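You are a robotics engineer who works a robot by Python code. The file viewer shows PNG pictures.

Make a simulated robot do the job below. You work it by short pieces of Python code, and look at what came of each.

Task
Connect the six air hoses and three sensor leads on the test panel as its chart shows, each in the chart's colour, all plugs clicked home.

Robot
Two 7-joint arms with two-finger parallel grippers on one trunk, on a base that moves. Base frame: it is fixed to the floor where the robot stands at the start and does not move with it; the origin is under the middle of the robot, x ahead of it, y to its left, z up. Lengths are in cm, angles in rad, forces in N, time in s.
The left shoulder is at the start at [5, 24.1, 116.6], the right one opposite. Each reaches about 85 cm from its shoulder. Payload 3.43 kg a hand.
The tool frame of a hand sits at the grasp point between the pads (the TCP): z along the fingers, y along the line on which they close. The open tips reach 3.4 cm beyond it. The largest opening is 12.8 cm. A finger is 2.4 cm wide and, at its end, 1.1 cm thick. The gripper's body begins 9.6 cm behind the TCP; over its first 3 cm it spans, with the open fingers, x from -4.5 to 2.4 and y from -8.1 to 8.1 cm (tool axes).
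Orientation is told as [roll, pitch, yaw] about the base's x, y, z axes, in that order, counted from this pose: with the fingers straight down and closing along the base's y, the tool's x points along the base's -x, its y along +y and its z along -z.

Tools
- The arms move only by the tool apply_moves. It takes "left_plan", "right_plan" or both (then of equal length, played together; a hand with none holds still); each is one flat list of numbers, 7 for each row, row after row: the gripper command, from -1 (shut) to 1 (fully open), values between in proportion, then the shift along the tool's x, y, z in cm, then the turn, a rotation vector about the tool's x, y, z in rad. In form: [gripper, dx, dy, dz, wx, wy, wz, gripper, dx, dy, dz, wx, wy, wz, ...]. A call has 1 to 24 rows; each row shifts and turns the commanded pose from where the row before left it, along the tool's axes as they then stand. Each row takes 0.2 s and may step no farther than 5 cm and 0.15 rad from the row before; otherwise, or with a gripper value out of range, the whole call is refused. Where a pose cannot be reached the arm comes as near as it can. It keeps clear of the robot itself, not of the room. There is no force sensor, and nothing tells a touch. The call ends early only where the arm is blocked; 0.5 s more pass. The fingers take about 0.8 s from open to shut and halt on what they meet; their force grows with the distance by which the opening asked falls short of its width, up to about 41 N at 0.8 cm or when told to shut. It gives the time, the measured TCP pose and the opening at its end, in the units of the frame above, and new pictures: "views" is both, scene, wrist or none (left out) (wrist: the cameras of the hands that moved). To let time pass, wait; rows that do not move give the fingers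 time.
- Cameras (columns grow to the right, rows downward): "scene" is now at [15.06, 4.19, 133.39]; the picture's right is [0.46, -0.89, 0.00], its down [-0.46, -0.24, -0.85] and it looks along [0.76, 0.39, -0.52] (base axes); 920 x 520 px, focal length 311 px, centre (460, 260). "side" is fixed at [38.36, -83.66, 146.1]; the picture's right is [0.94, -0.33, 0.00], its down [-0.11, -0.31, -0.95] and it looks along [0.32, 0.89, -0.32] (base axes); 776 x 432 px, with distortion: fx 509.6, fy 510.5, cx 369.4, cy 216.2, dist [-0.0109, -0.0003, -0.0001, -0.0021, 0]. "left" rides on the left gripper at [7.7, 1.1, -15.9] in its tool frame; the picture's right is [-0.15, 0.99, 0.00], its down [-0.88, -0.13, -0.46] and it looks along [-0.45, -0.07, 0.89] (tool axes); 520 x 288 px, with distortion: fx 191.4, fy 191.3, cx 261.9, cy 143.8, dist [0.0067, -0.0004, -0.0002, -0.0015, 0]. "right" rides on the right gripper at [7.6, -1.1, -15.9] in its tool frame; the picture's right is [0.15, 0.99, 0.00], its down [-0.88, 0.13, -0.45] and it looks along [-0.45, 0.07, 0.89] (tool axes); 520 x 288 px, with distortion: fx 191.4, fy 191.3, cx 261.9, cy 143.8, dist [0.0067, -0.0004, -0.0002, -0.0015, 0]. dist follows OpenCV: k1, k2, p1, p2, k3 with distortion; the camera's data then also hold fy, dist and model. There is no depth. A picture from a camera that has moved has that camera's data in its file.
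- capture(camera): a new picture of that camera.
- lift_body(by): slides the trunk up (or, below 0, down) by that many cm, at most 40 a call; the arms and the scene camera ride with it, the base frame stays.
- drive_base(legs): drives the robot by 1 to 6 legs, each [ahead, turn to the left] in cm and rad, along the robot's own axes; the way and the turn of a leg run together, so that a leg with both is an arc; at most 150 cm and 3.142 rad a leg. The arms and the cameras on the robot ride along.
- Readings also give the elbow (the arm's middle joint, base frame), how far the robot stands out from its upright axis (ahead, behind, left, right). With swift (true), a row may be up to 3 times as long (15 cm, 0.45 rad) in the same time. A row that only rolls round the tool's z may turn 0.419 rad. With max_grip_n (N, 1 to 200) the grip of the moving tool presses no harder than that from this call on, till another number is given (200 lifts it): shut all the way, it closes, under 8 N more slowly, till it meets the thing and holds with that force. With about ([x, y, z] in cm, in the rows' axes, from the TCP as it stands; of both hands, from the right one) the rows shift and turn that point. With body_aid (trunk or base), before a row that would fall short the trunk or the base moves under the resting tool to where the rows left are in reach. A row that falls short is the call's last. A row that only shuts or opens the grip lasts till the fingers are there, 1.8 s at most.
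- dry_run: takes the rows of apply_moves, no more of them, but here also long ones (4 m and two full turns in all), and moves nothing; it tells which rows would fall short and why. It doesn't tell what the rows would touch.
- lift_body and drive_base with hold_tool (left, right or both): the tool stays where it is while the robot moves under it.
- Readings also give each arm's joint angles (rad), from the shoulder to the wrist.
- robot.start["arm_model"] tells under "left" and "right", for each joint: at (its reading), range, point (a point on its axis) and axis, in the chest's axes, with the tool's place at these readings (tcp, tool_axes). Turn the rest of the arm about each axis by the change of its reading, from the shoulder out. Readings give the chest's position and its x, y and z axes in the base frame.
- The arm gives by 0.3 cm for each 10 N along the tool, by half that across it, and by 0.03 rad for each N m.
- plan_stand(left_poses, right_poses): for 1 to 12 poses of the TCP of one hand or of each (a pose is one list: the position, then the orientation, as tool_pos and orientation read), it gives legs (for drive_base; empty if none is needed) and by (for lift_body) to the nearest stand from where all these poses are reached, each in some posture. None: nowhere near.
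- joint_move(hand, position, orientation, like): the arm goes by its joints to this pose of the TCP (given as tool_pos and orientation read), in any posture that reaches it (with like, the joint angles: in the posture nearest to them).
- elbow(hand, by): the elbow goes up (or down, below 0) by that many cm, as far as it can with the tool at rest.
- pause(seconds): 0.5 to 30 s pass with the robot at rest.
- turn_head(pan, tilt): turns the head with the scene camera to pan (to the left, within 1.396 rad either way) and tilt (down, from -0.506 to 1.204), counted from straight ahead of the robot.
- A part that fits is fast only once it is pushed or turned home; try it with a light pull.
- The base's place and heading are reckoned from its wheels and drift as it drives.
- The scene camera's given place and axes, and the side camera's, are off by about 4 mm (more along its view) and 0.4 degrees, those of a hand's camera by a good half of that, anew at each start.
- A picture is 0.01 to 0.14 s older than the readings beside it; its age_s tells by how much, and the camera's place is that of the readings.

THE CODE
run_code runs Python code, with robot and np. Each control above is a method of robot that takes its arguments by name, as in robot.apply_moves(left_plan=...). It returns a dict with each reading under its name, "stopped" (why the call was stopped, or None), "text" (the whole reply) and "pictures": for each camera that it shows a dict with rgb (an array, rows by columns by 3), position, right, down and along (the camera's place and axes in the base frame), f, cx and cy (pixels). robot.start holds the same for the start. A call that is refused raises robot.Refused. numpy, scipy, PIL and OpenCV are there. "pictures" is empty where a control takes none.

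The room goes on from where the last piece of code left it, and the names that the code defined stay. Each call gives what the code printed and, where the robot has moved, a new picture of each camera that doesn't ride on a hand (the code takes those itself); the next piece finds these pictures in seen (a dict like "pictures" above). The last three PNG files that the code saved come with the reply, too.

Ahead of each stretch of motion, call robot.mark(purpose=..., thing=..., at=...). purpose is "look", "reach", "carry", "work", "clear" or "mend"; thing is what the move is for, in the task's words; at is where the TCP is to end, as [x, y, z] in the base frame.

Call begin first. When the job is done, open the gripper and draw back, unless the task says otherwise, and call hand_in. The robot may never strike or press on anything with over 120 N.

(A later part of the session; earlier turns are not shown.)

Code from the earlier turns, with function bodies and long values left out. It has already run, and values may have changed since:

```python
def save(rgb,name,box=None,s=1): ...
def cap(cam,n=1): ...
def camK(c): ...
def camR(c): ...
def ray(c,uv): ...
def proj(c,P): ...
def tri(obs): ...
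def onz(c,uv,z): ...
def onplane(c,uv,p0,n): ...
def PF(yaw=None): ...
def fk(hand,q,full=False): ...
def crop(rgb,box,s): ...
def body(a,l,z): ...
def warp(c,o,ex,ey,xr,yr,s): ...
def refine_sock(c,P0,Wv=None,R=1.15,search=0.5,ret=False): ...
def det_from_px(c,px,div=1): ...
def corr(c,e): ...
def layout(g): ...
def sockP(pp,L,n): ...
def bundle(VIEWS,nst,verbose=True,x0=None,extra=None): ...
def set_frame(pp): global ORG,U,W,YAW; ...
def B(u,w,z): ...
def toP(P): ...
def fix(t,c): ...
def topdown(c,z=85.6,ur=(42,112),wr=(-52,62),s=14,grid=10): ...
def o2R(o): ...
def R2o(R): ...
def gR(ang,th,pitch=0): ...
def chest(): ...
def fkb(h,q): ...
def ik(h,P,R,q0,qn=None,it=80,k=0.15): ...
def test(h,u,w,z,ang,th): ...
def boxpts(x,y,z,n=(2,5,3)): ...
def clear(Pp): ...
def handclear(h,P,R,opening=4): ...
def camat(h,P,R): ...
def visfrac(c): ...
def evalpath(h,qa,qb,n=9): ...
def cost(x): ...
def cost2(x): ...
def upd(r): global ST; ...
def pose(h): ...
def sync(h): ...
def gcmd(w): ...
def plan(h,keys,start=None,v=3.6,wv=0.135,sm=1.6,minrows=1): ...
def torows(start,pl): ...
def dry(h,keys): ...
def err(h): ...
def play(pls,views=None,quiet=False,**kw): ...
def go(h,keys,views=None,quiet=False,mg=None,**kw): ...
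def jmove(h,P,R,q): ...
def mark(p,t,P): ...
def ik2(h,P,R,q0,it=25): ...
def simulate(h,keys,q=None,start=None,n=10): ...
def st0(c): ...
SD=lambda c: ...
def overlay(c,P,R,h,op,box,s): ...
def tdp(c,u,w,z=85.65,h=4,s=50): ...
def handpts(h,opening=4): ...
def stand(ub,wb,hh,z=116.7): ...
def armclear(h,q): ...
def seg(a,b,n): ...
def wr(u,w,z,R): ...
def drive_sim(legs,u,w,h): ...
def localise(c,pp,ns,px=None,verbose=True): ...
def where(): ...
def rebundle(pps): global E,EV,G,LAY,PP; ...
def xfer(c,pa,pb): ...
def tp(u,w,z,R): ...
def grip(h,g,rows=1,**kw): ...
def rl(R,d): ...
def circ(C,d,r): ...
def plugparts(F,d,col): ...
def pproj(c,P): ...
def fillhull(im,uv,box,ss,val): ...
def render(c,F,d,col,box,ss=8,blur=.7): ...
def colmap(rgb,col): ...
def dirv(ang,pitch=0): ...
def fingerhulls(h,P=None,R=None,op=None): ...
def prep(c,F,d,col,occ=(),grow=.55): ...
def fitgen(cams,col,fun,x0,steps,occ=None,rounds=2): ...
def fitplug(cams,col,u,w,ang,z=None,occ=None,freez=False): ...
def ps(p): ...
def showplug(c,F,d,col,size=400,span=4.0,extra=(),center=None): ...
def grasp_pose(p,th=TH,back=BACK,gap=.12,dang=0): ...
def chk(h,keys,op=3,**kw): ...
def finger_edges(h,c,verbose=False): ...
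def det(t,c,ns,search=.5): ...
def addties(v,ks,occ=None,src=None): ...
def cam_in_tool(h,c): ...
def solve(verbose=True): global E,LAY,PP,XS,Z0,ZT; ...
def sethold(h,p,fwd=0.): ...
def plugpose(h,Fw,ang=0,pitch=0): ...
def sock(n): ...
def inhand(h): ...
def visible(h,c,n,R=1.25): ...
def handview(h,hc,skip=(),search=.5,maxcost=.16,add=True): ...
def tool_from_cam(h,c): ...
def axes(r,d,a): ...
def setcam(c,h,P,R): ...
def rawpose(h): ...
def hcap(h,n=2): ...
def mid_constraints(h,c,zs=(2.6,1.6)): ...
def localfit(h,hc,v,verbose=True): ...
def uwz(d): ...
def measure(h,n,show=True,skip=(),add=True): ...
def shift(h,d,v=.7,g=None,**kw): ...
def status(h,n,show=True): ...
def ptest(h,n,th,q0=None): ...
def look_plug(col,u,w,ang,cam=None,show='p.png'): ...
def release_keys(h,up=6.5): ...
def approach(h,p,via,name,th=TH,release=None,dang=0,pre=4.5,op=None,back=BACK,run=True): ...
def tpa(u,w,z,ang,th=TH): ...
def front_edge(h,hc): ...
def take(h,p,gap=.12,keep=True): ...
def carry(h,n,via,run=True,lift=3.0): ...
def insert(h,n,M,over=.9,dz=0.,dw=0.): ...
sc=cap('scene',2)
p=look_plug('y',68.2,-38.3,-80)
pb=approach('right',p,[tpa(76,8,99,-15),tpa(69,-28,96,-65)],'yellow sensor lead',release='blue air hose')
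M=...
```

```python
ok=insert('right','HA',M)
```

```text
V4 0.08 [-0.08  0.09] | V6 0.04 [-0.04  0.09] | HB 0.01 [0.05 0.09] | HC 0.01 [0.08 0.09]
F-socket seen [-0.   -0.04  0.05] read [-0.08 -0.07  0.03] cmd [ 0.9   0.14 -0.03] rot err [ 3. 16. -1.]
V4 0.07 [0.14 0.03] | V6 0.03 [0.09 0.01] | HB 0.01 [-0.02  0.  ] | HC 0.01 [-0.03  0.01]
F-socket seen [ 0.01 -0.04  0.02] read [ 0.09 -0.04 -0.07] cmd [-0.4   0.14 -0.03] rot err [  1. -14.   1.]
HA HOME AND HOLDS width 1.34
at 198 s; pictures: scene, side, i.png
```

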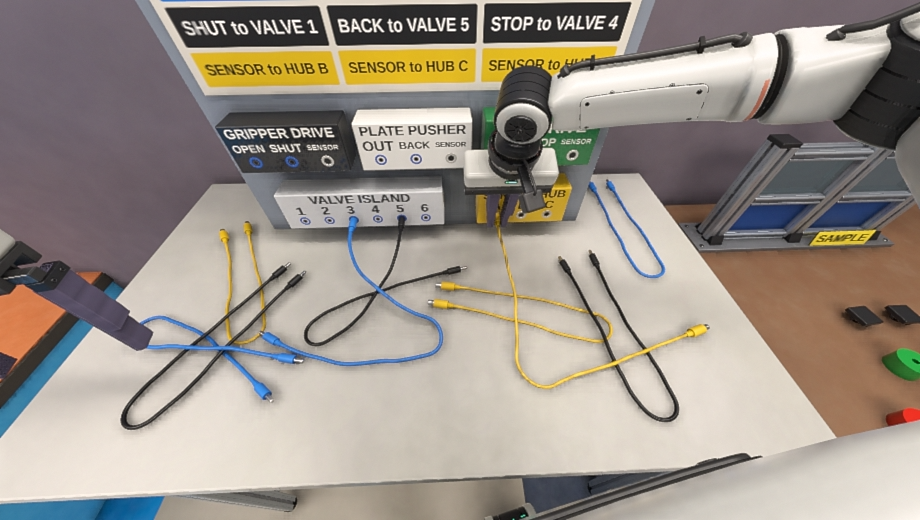

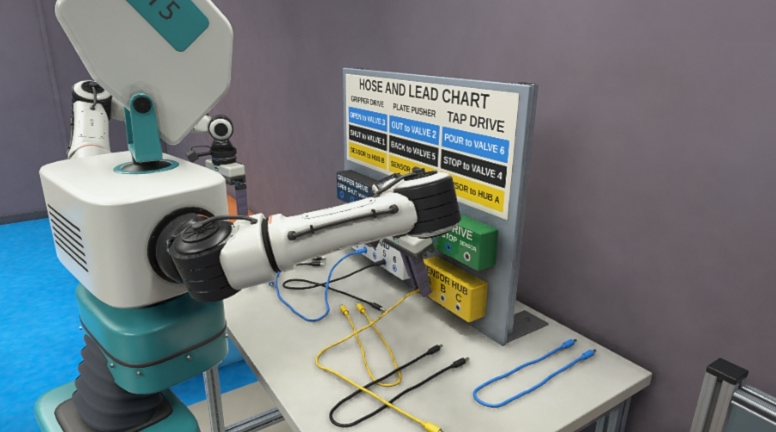

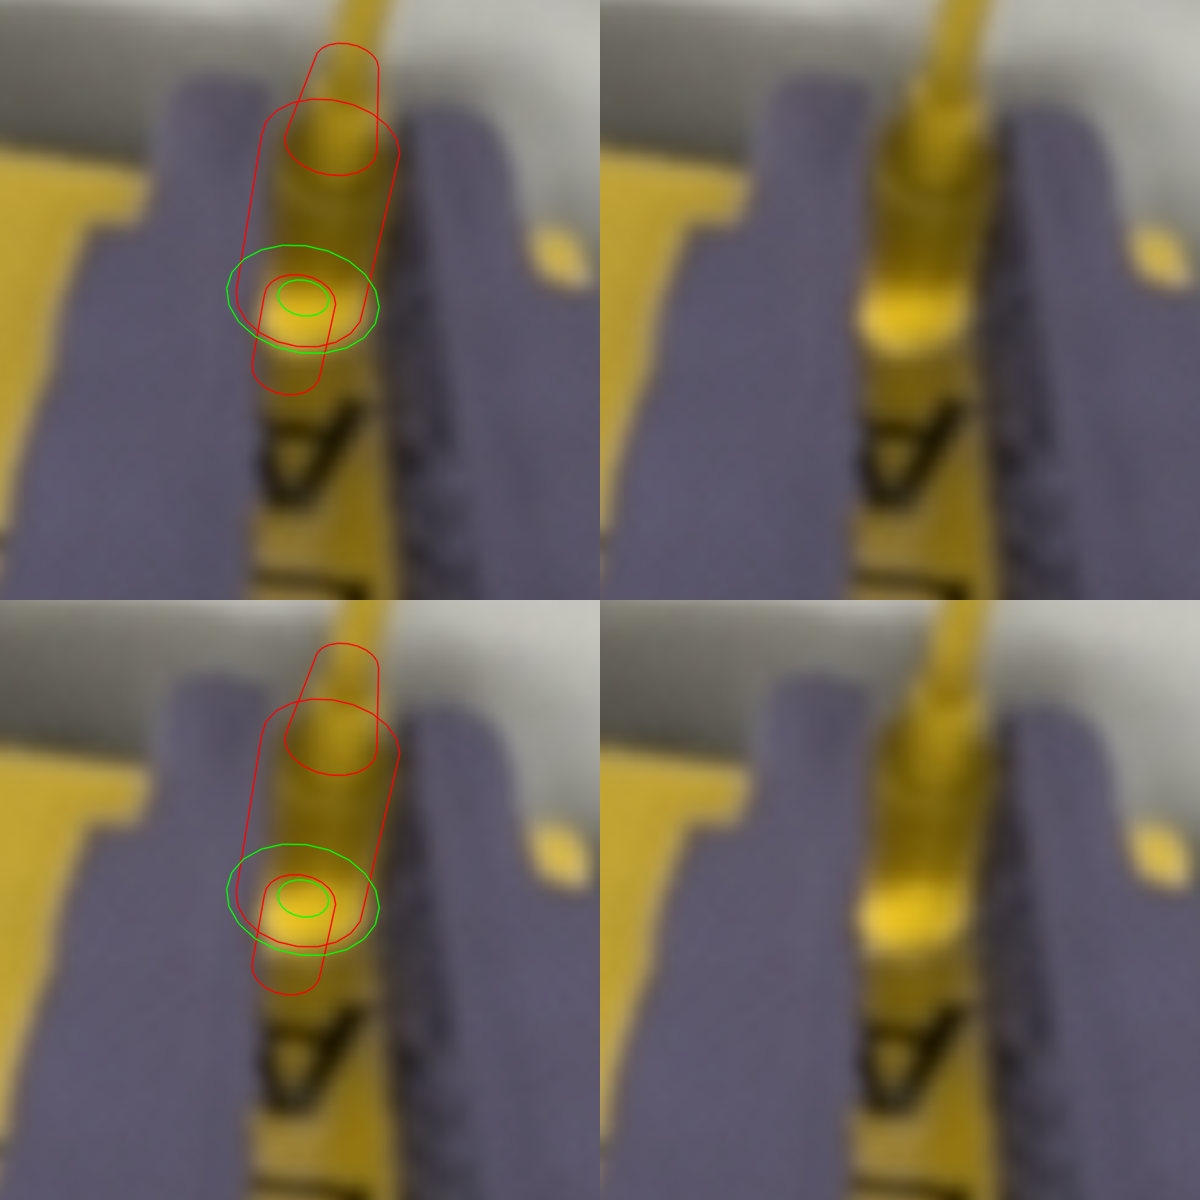

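```python
p=look_plug('y',70.4,2.0,77)
pb=approach('right',p,[tpa(76,-4,97,35)],'yellow sensor lead',release='yellow sensor lead',op=2.9)
```

```text
scene y u=70.39 w=2.28 z=85.67 ang=76.0 score=0.978
rows 15 clear 0.9 q [ 1.76  0.74 -1.86  2.01  1.58 -1.02  0.16] margin 0.49 err 0.00
right t=201.7 tcp [69.73 -0.6  92.79] err [ 0.05 -0.02 -0.09] [-0. -1. -4.] w 2.97 q [ 1.76  0.74 -1.86  2.01  1.58 -1.02  0.15] chest z 116.99
hand  y u=70.37 w=2.38 z=85.67 ang=77.8 score=0.968 diff [-0.05  0.11  0.  ]
at 202 s; pictures: scene, side, p.png
```

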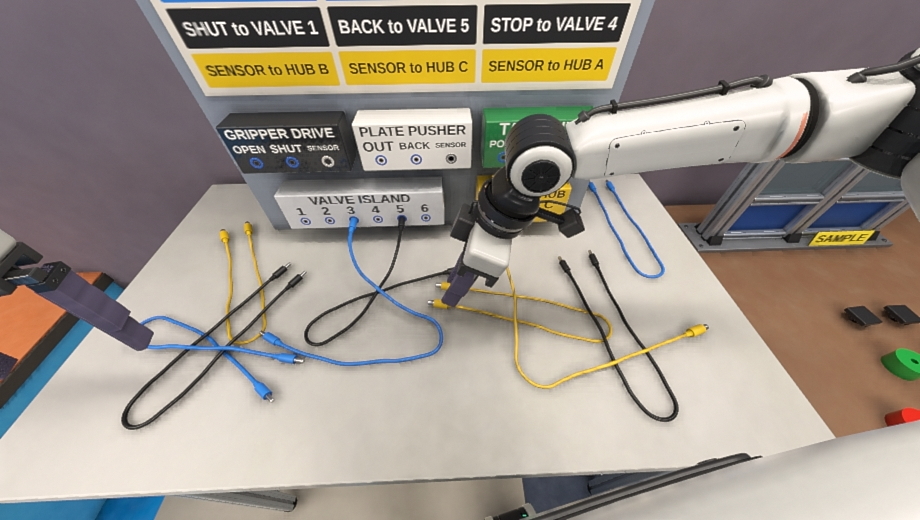

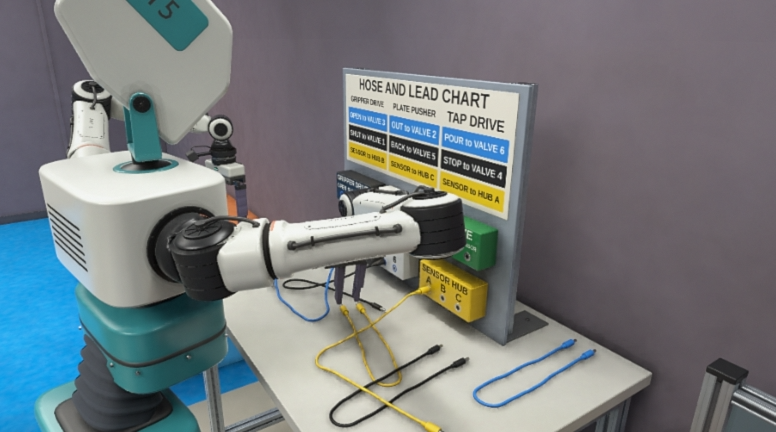

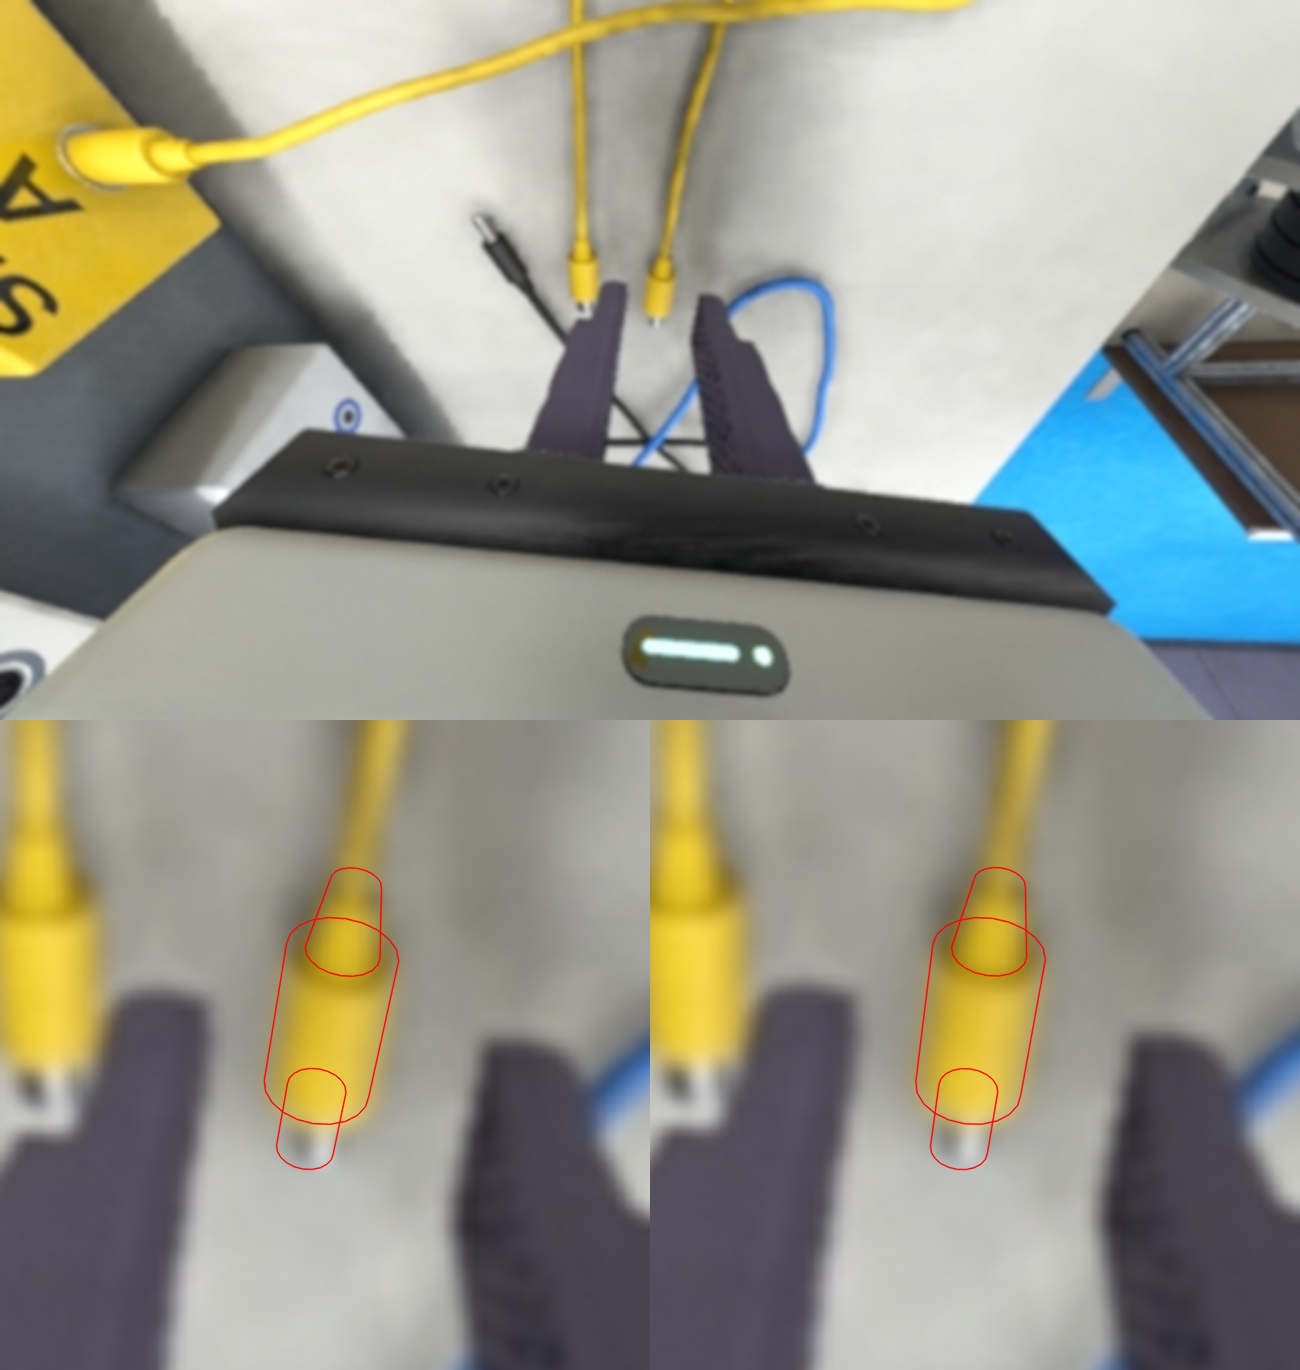

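```python
if take('right',pb):
    M=carry('right','HC',[(73.5,0,98,52),(78.5,-9.5,100,18),(79.5,-17,96,0)])
```

```text
right t=203.8 tcp [70.07  1.01 88.63] err [-0.    0.01 -0.02] [-2.  3. -4.] w 1.34 q [ 1.67  0.67 -1.89  1.94  1.5  -0.96  0.13] chest z 116.99
hold [-1.46  0.    3.7 ] front edge -0.07
rows 17 clear 2.5 q [ 1.89  0.97 -1.98  1.89  1.37 -1.23  1.17] margin 0.45 err 0.00
right t=207.7 tcp [ 81.58 -18.45  94.36] err [-0.13  0.05 -0.11] [-0. -2. -4.] w 1.34 q [ 1.89  0.97 -1.99  1.9   1.36 -1.22  1.18] chest z 117.11
V4 0.13 [-0.09  0.17] | V6 0.06 [-0.06  0.16]
local [ 0.01  0.08 -0.02 -0.96  0.3   0.85] res px 0.01
tip-socket [-1.01  0.07 -0.03] dir [1. 0. 0.] | by readings [-1.06  0.05 -0.11] | by cmd [-1.  0.  0.]
at 208 s; pictures: scene, side, g.png, m.png
```

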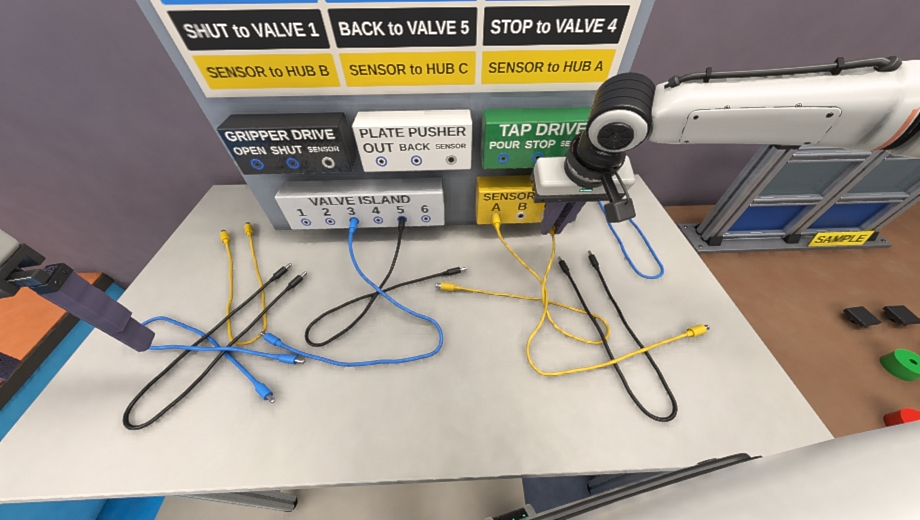

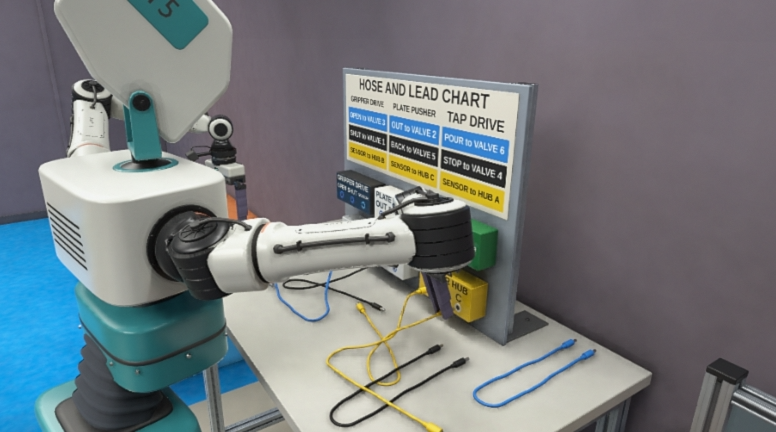

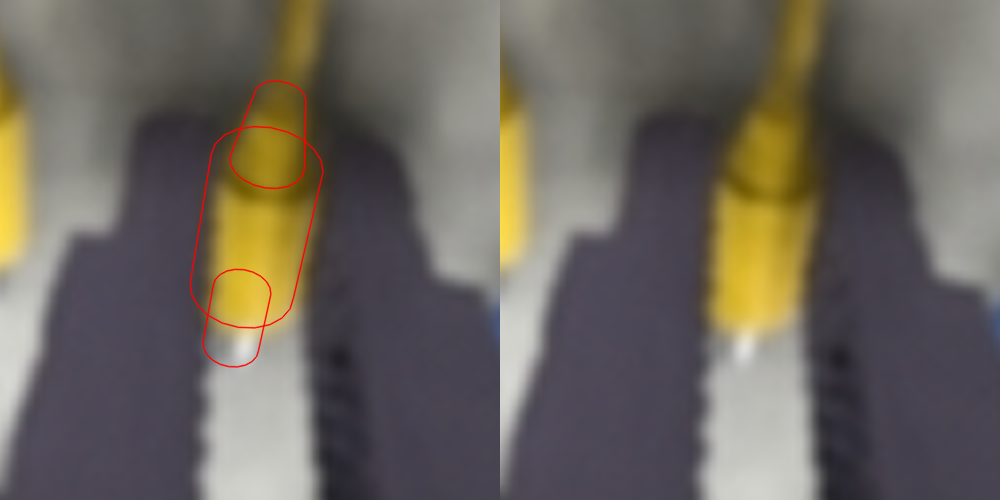

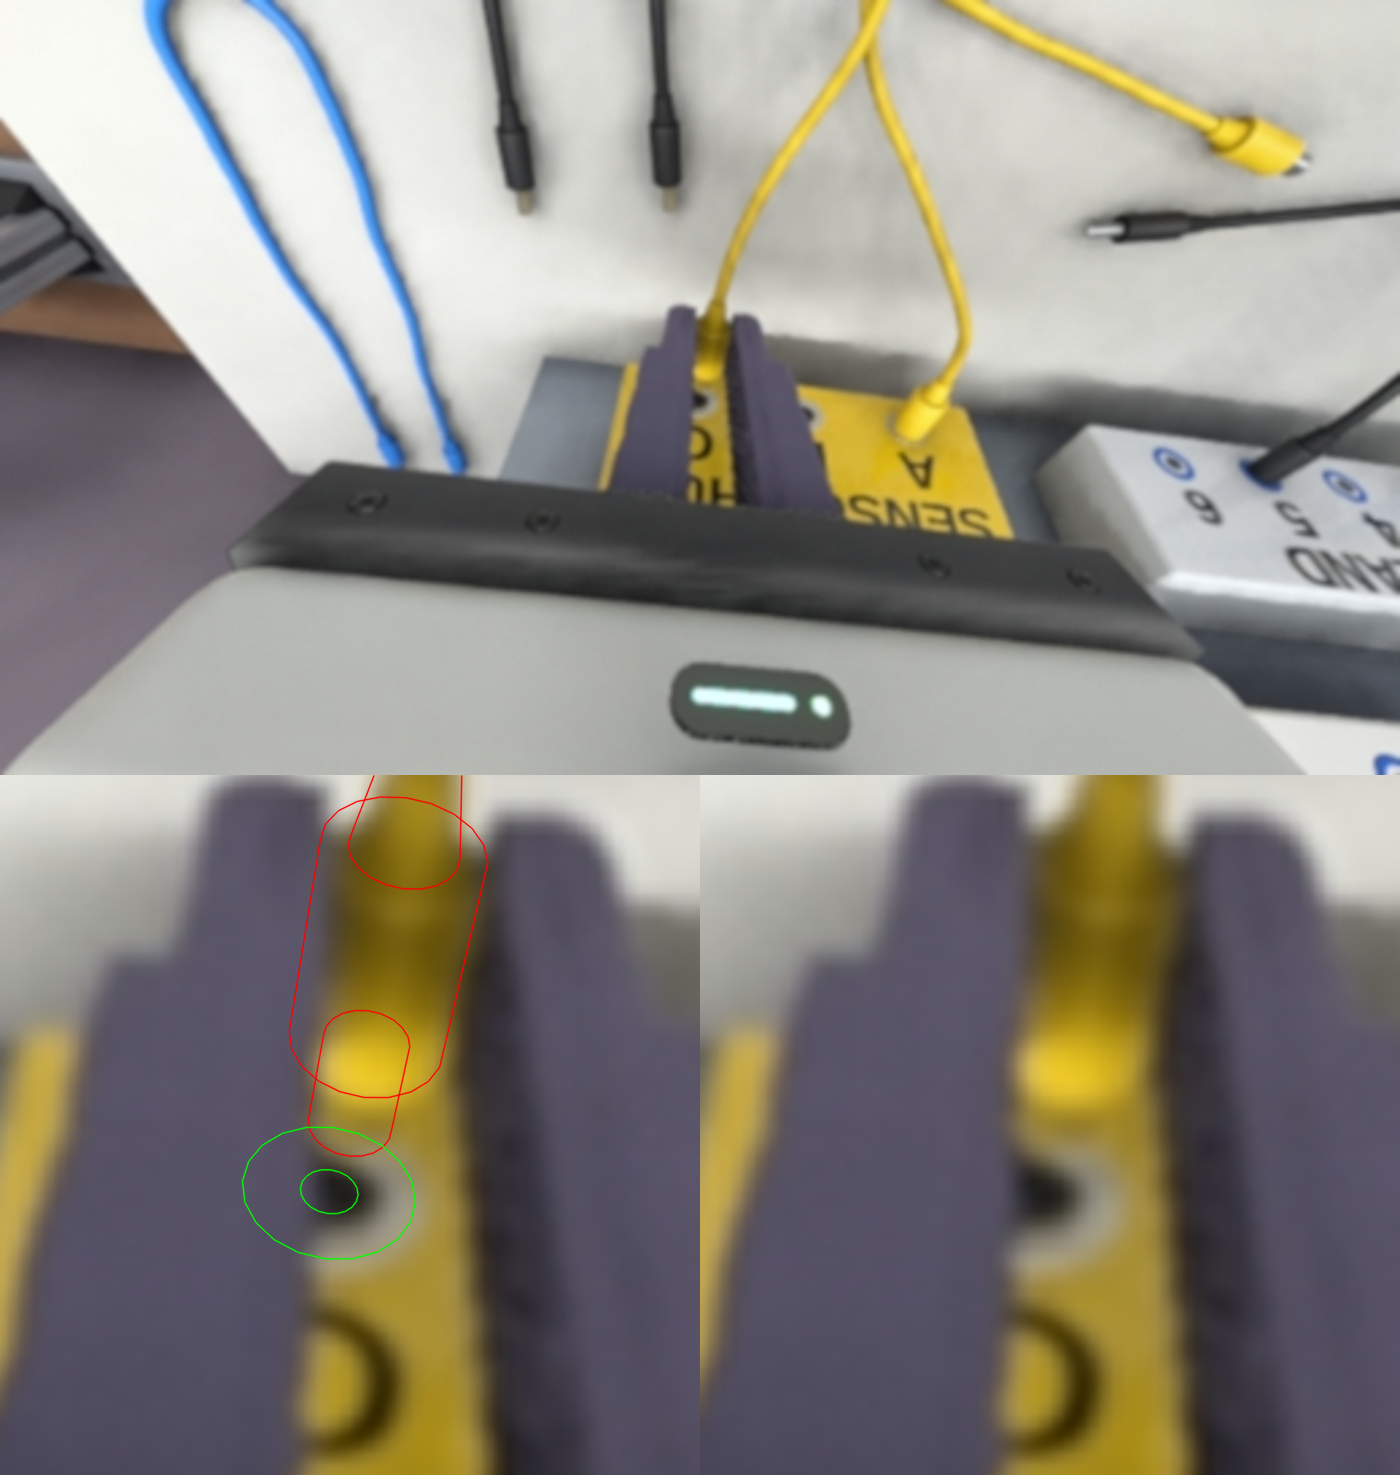

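```python
ok=insert('right','HC',M)
sc=cap('scene',2);save(topdown(fix('scene',sc)),'top.png')
```

```text
V6 0.09 [-0.05  0.06]
F-socket seen [-0.01  0.   -0.07] read [-0.03  0.   -0.09] cmd [ 0.91 -0.07  0.03] rot err [-4. 17. -6.]
V6 0.08 [0.02 0.11]
F-socket seen [-0.04 -0.07 -0.03] read [-0.06 -0.11 -0.1 ] cmd [-0.4  -0.07  0.03] rot err [-6. -7. -8.]
HC HOME AND HOLDS width 1.34
at 211 s; pictures: scene, side, i.png, top.png
```

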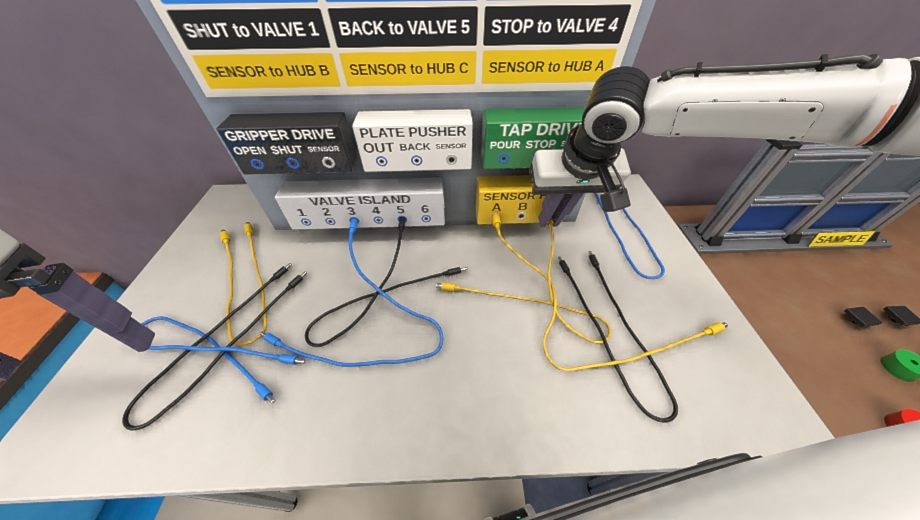

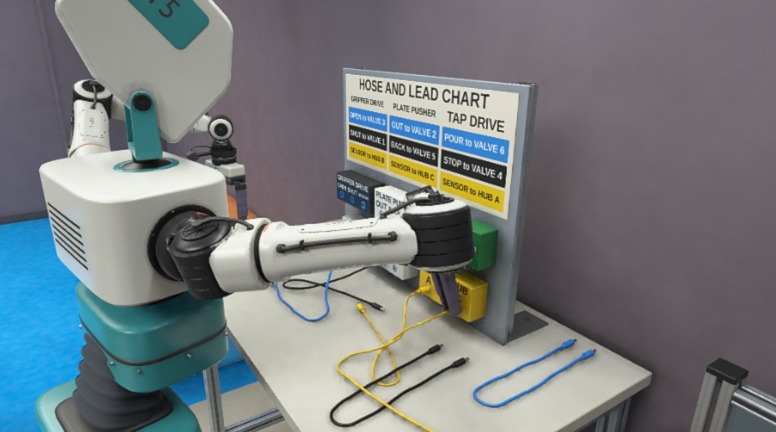

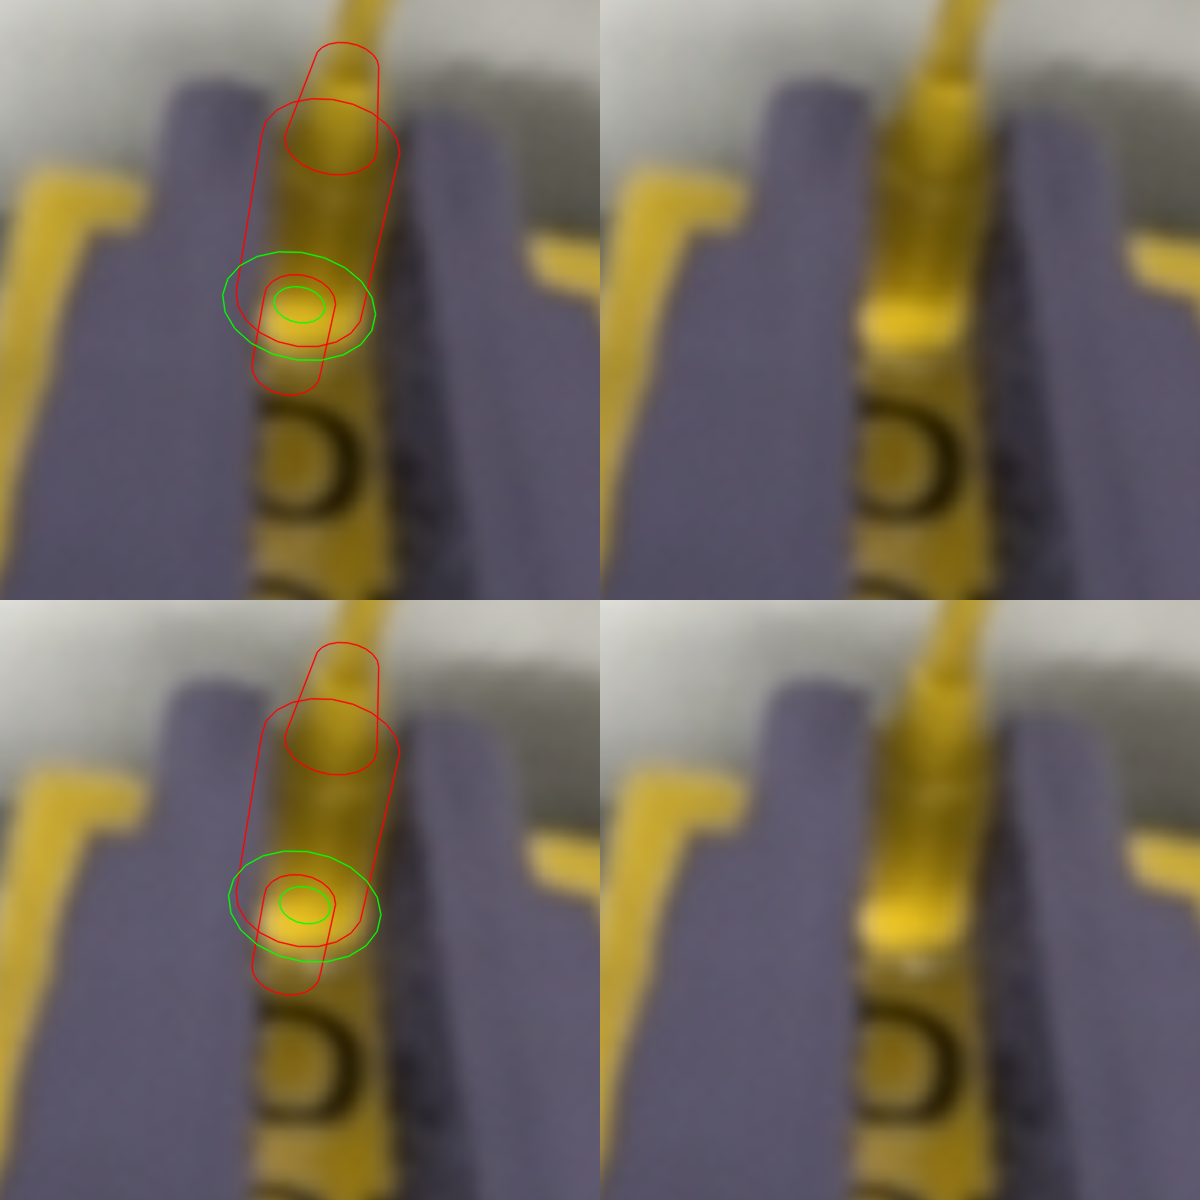

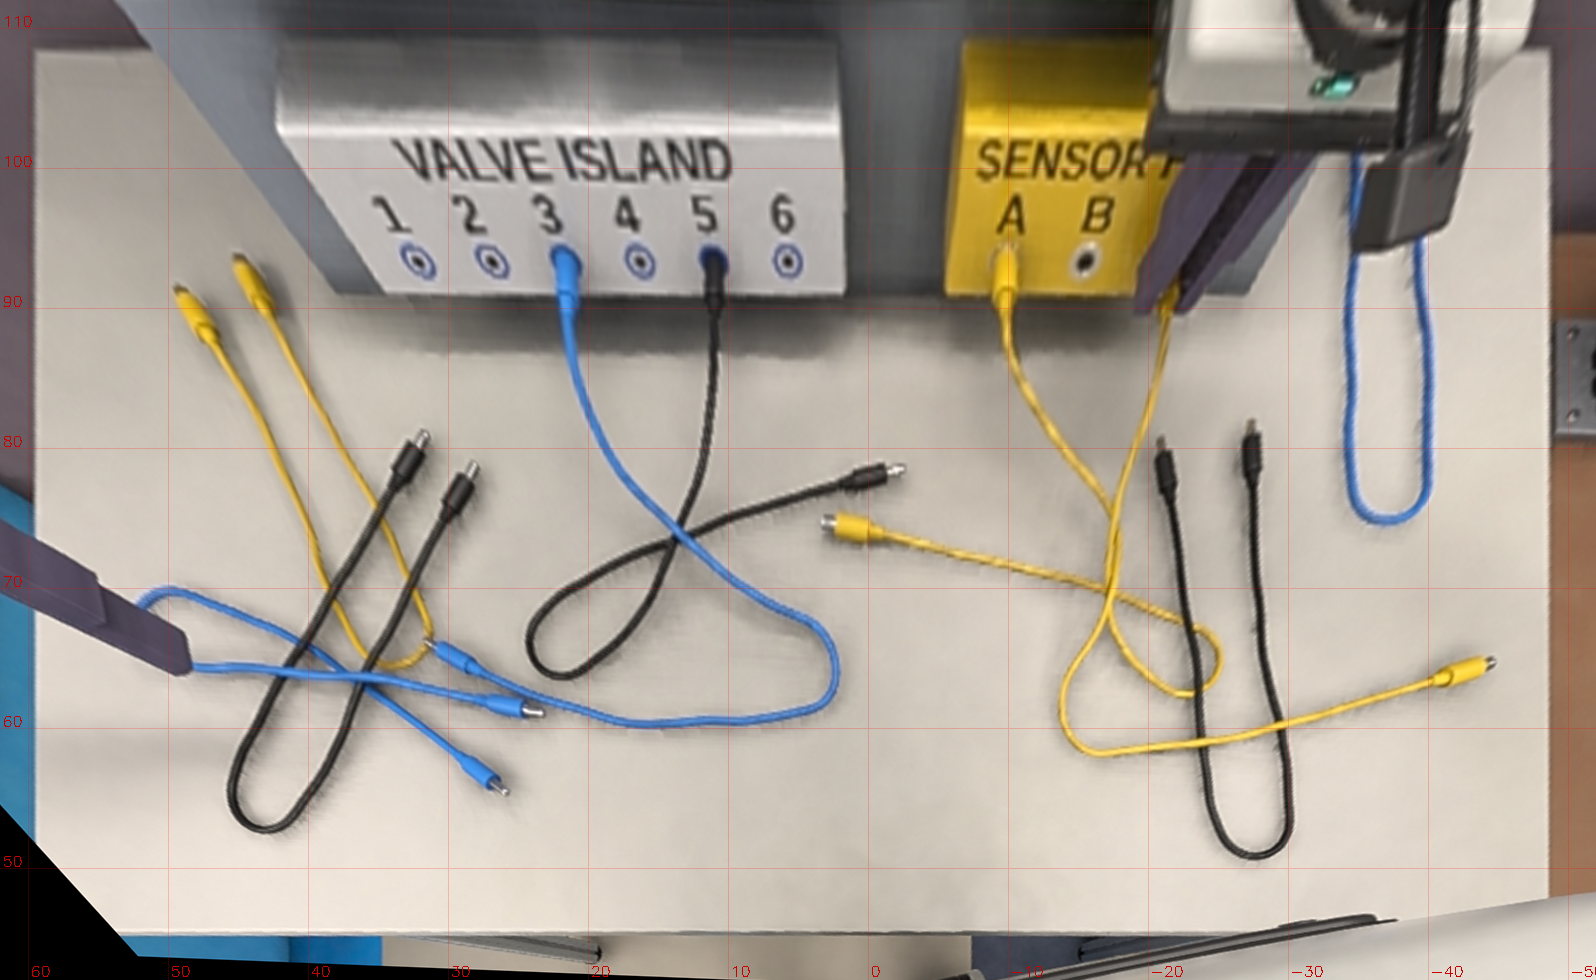

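```python
p=look_plug('k',78.3,-21.2,10)
pb=approach('right',p,[],'black air hose',release='yellow sensor lead',op=2.6,pre=6)
```

```text
scene k u=78.27 w=-21.24 z=85.52 ang=9.7 score=0.950
rows 7 clear 0.8 q [ 1.93  1.23 -2.    2.18  1.31 -1.24  1.03] margin 0.33 err 0.00
right t=213.4 tcp [ 74.74 -21.98  94.  ] err [-0.11 -0.16 -0.29] [-1. -5.  1.] w 2.64 q [ 1.94  1.24 -2.01  2.19  1.31 -1.24  1.03] chest z 116.76
hand  k u=77.98 w=-21.28 z=85.52 ang=8.4 score=0.942 diff [-0.29 -0.07  0.  ]
at 213 s; pictures: scene, side, p.png
```

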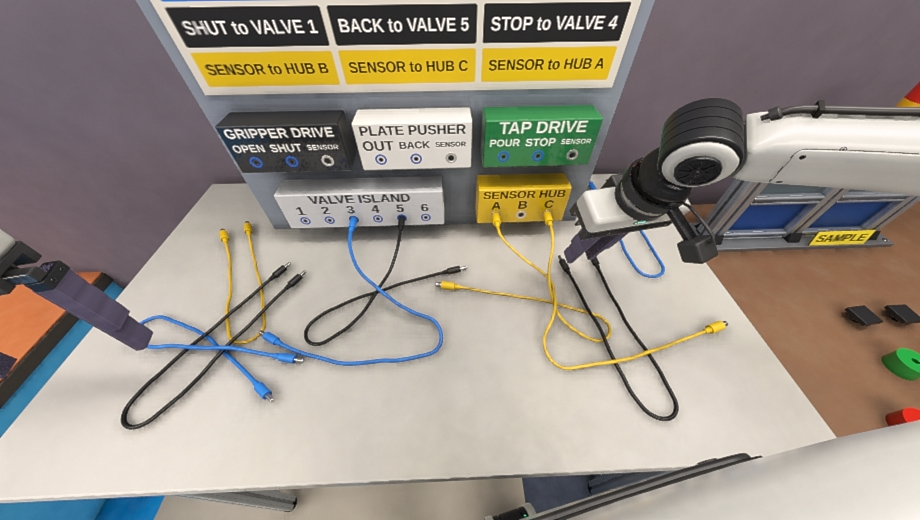

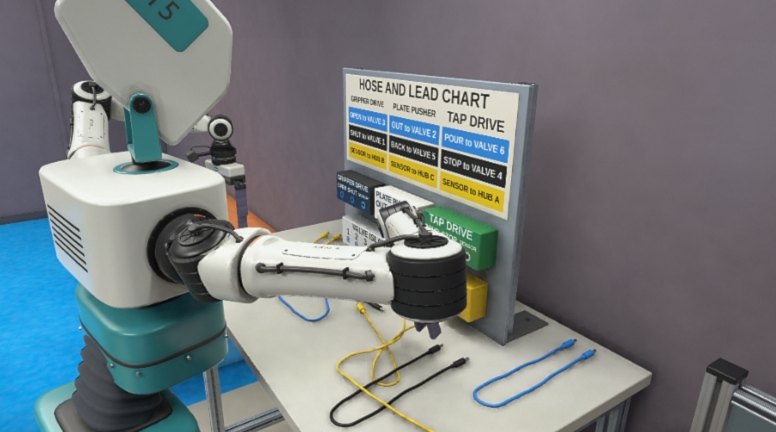

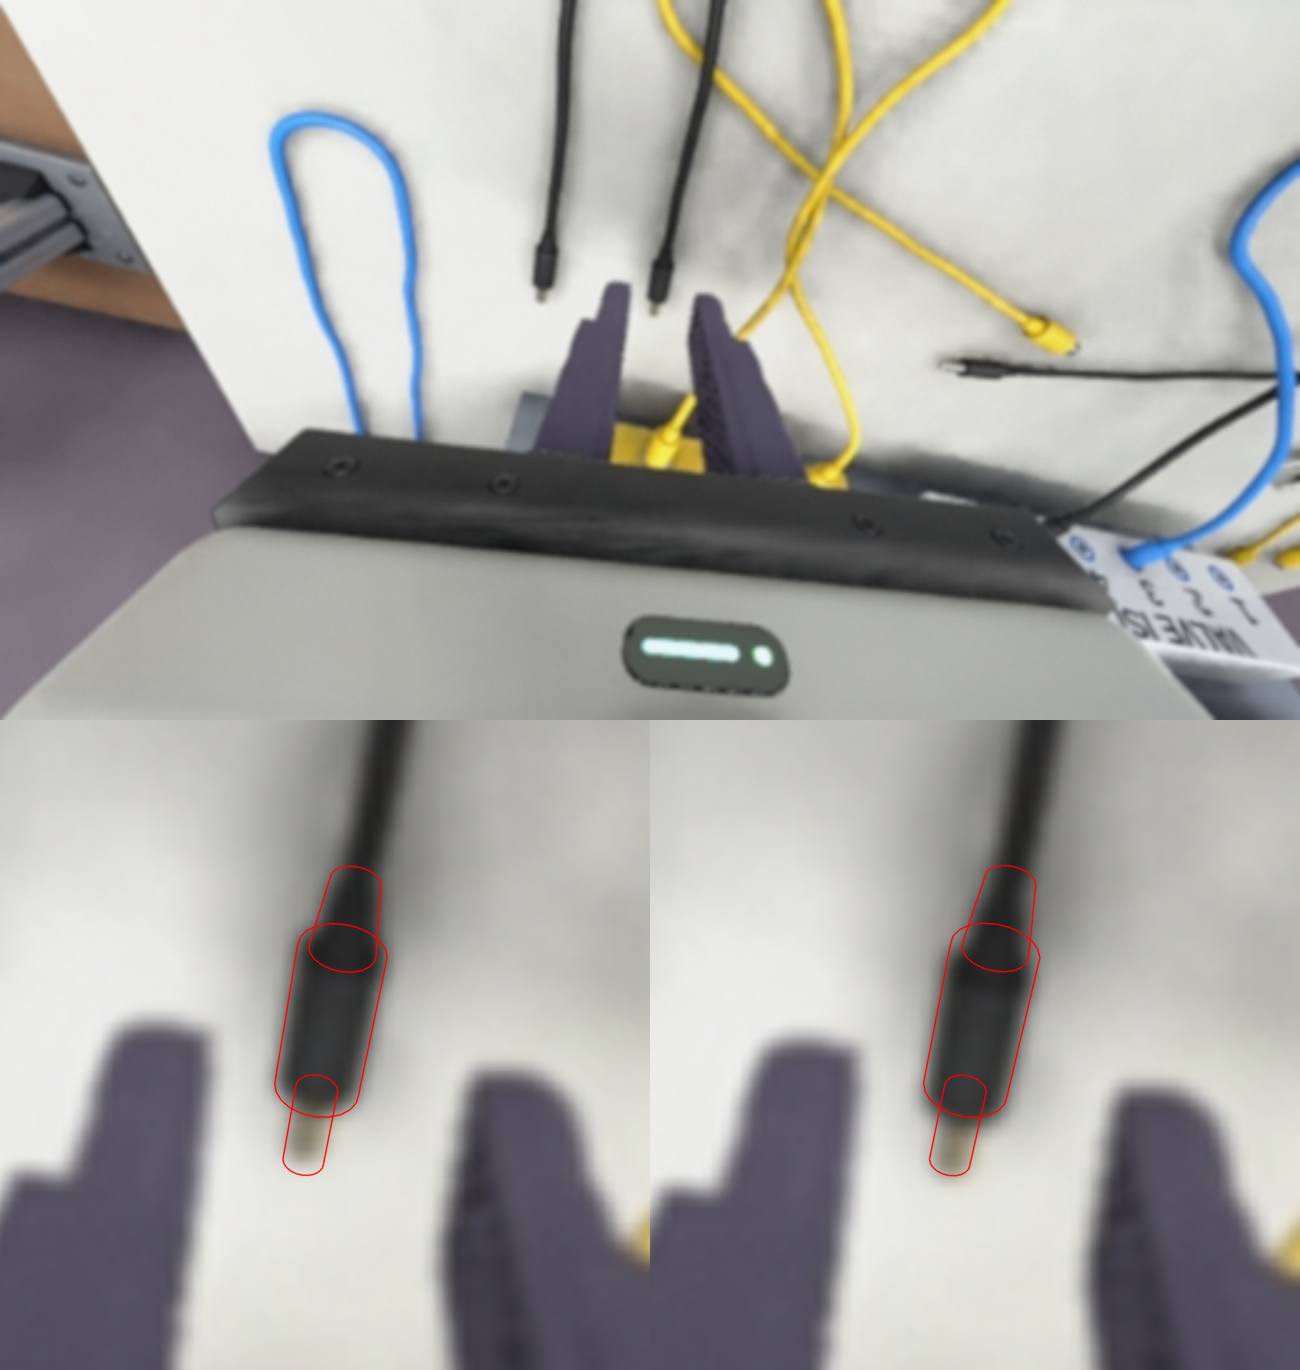

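```python
pb['F']=pb['F']+pb['d']*.13
if take('right',pb):
    M=carry('right','V4',[(77.5,-19,95,15),(73,-4,94.5,22),(73,11,93.5,15)],lift=5)
sc=cap('scene',2);save(topdown(fix('scene',sc)),'top.png')
```

```text
right t=215.9 tcp [ 76.58 -21.5   88.6 ] err [-0.13 -0.03 -0.05] [-1.  0. -2.] w 1.13 q [ 1.82  1.16 -2.08  2.09  1.2  -1.1   1.09] chest z 116.97
hold [-1.42  0.    3.85] front edge 0.21
rows 19 clear 2.9 q [ 1.71 -0.03 -1.79  1.13  1.44 -1.35  1.4 ] margin 0.31 err 0.00
right t=220.2 tcp [81.19 14.14 94.36] err [-0.11 -0.06 -0.26] [-1. -1. -5.] w 1.13 q [ 1.74 -0.04 -1.85  1.14  1.5  -1.32  1.41] chest z 117.02
V1 0.04 [0.03 0.17] | V2 0.02 [0.02 0.17] | V6 0.02 [0.01 0.15]
local [-0.01  0.09 -0.12 -1.18  0.56  0.54] res px 0.04
tip-socket [-1.09 -0.09 -0.02] dir [1. 0. 0.] | by readings [-1.07 -0.11 -0.18] | by cmd [-1.  0.  0.]
at 222 s; pictures: scene, side, g.png, m.png, top.png
```

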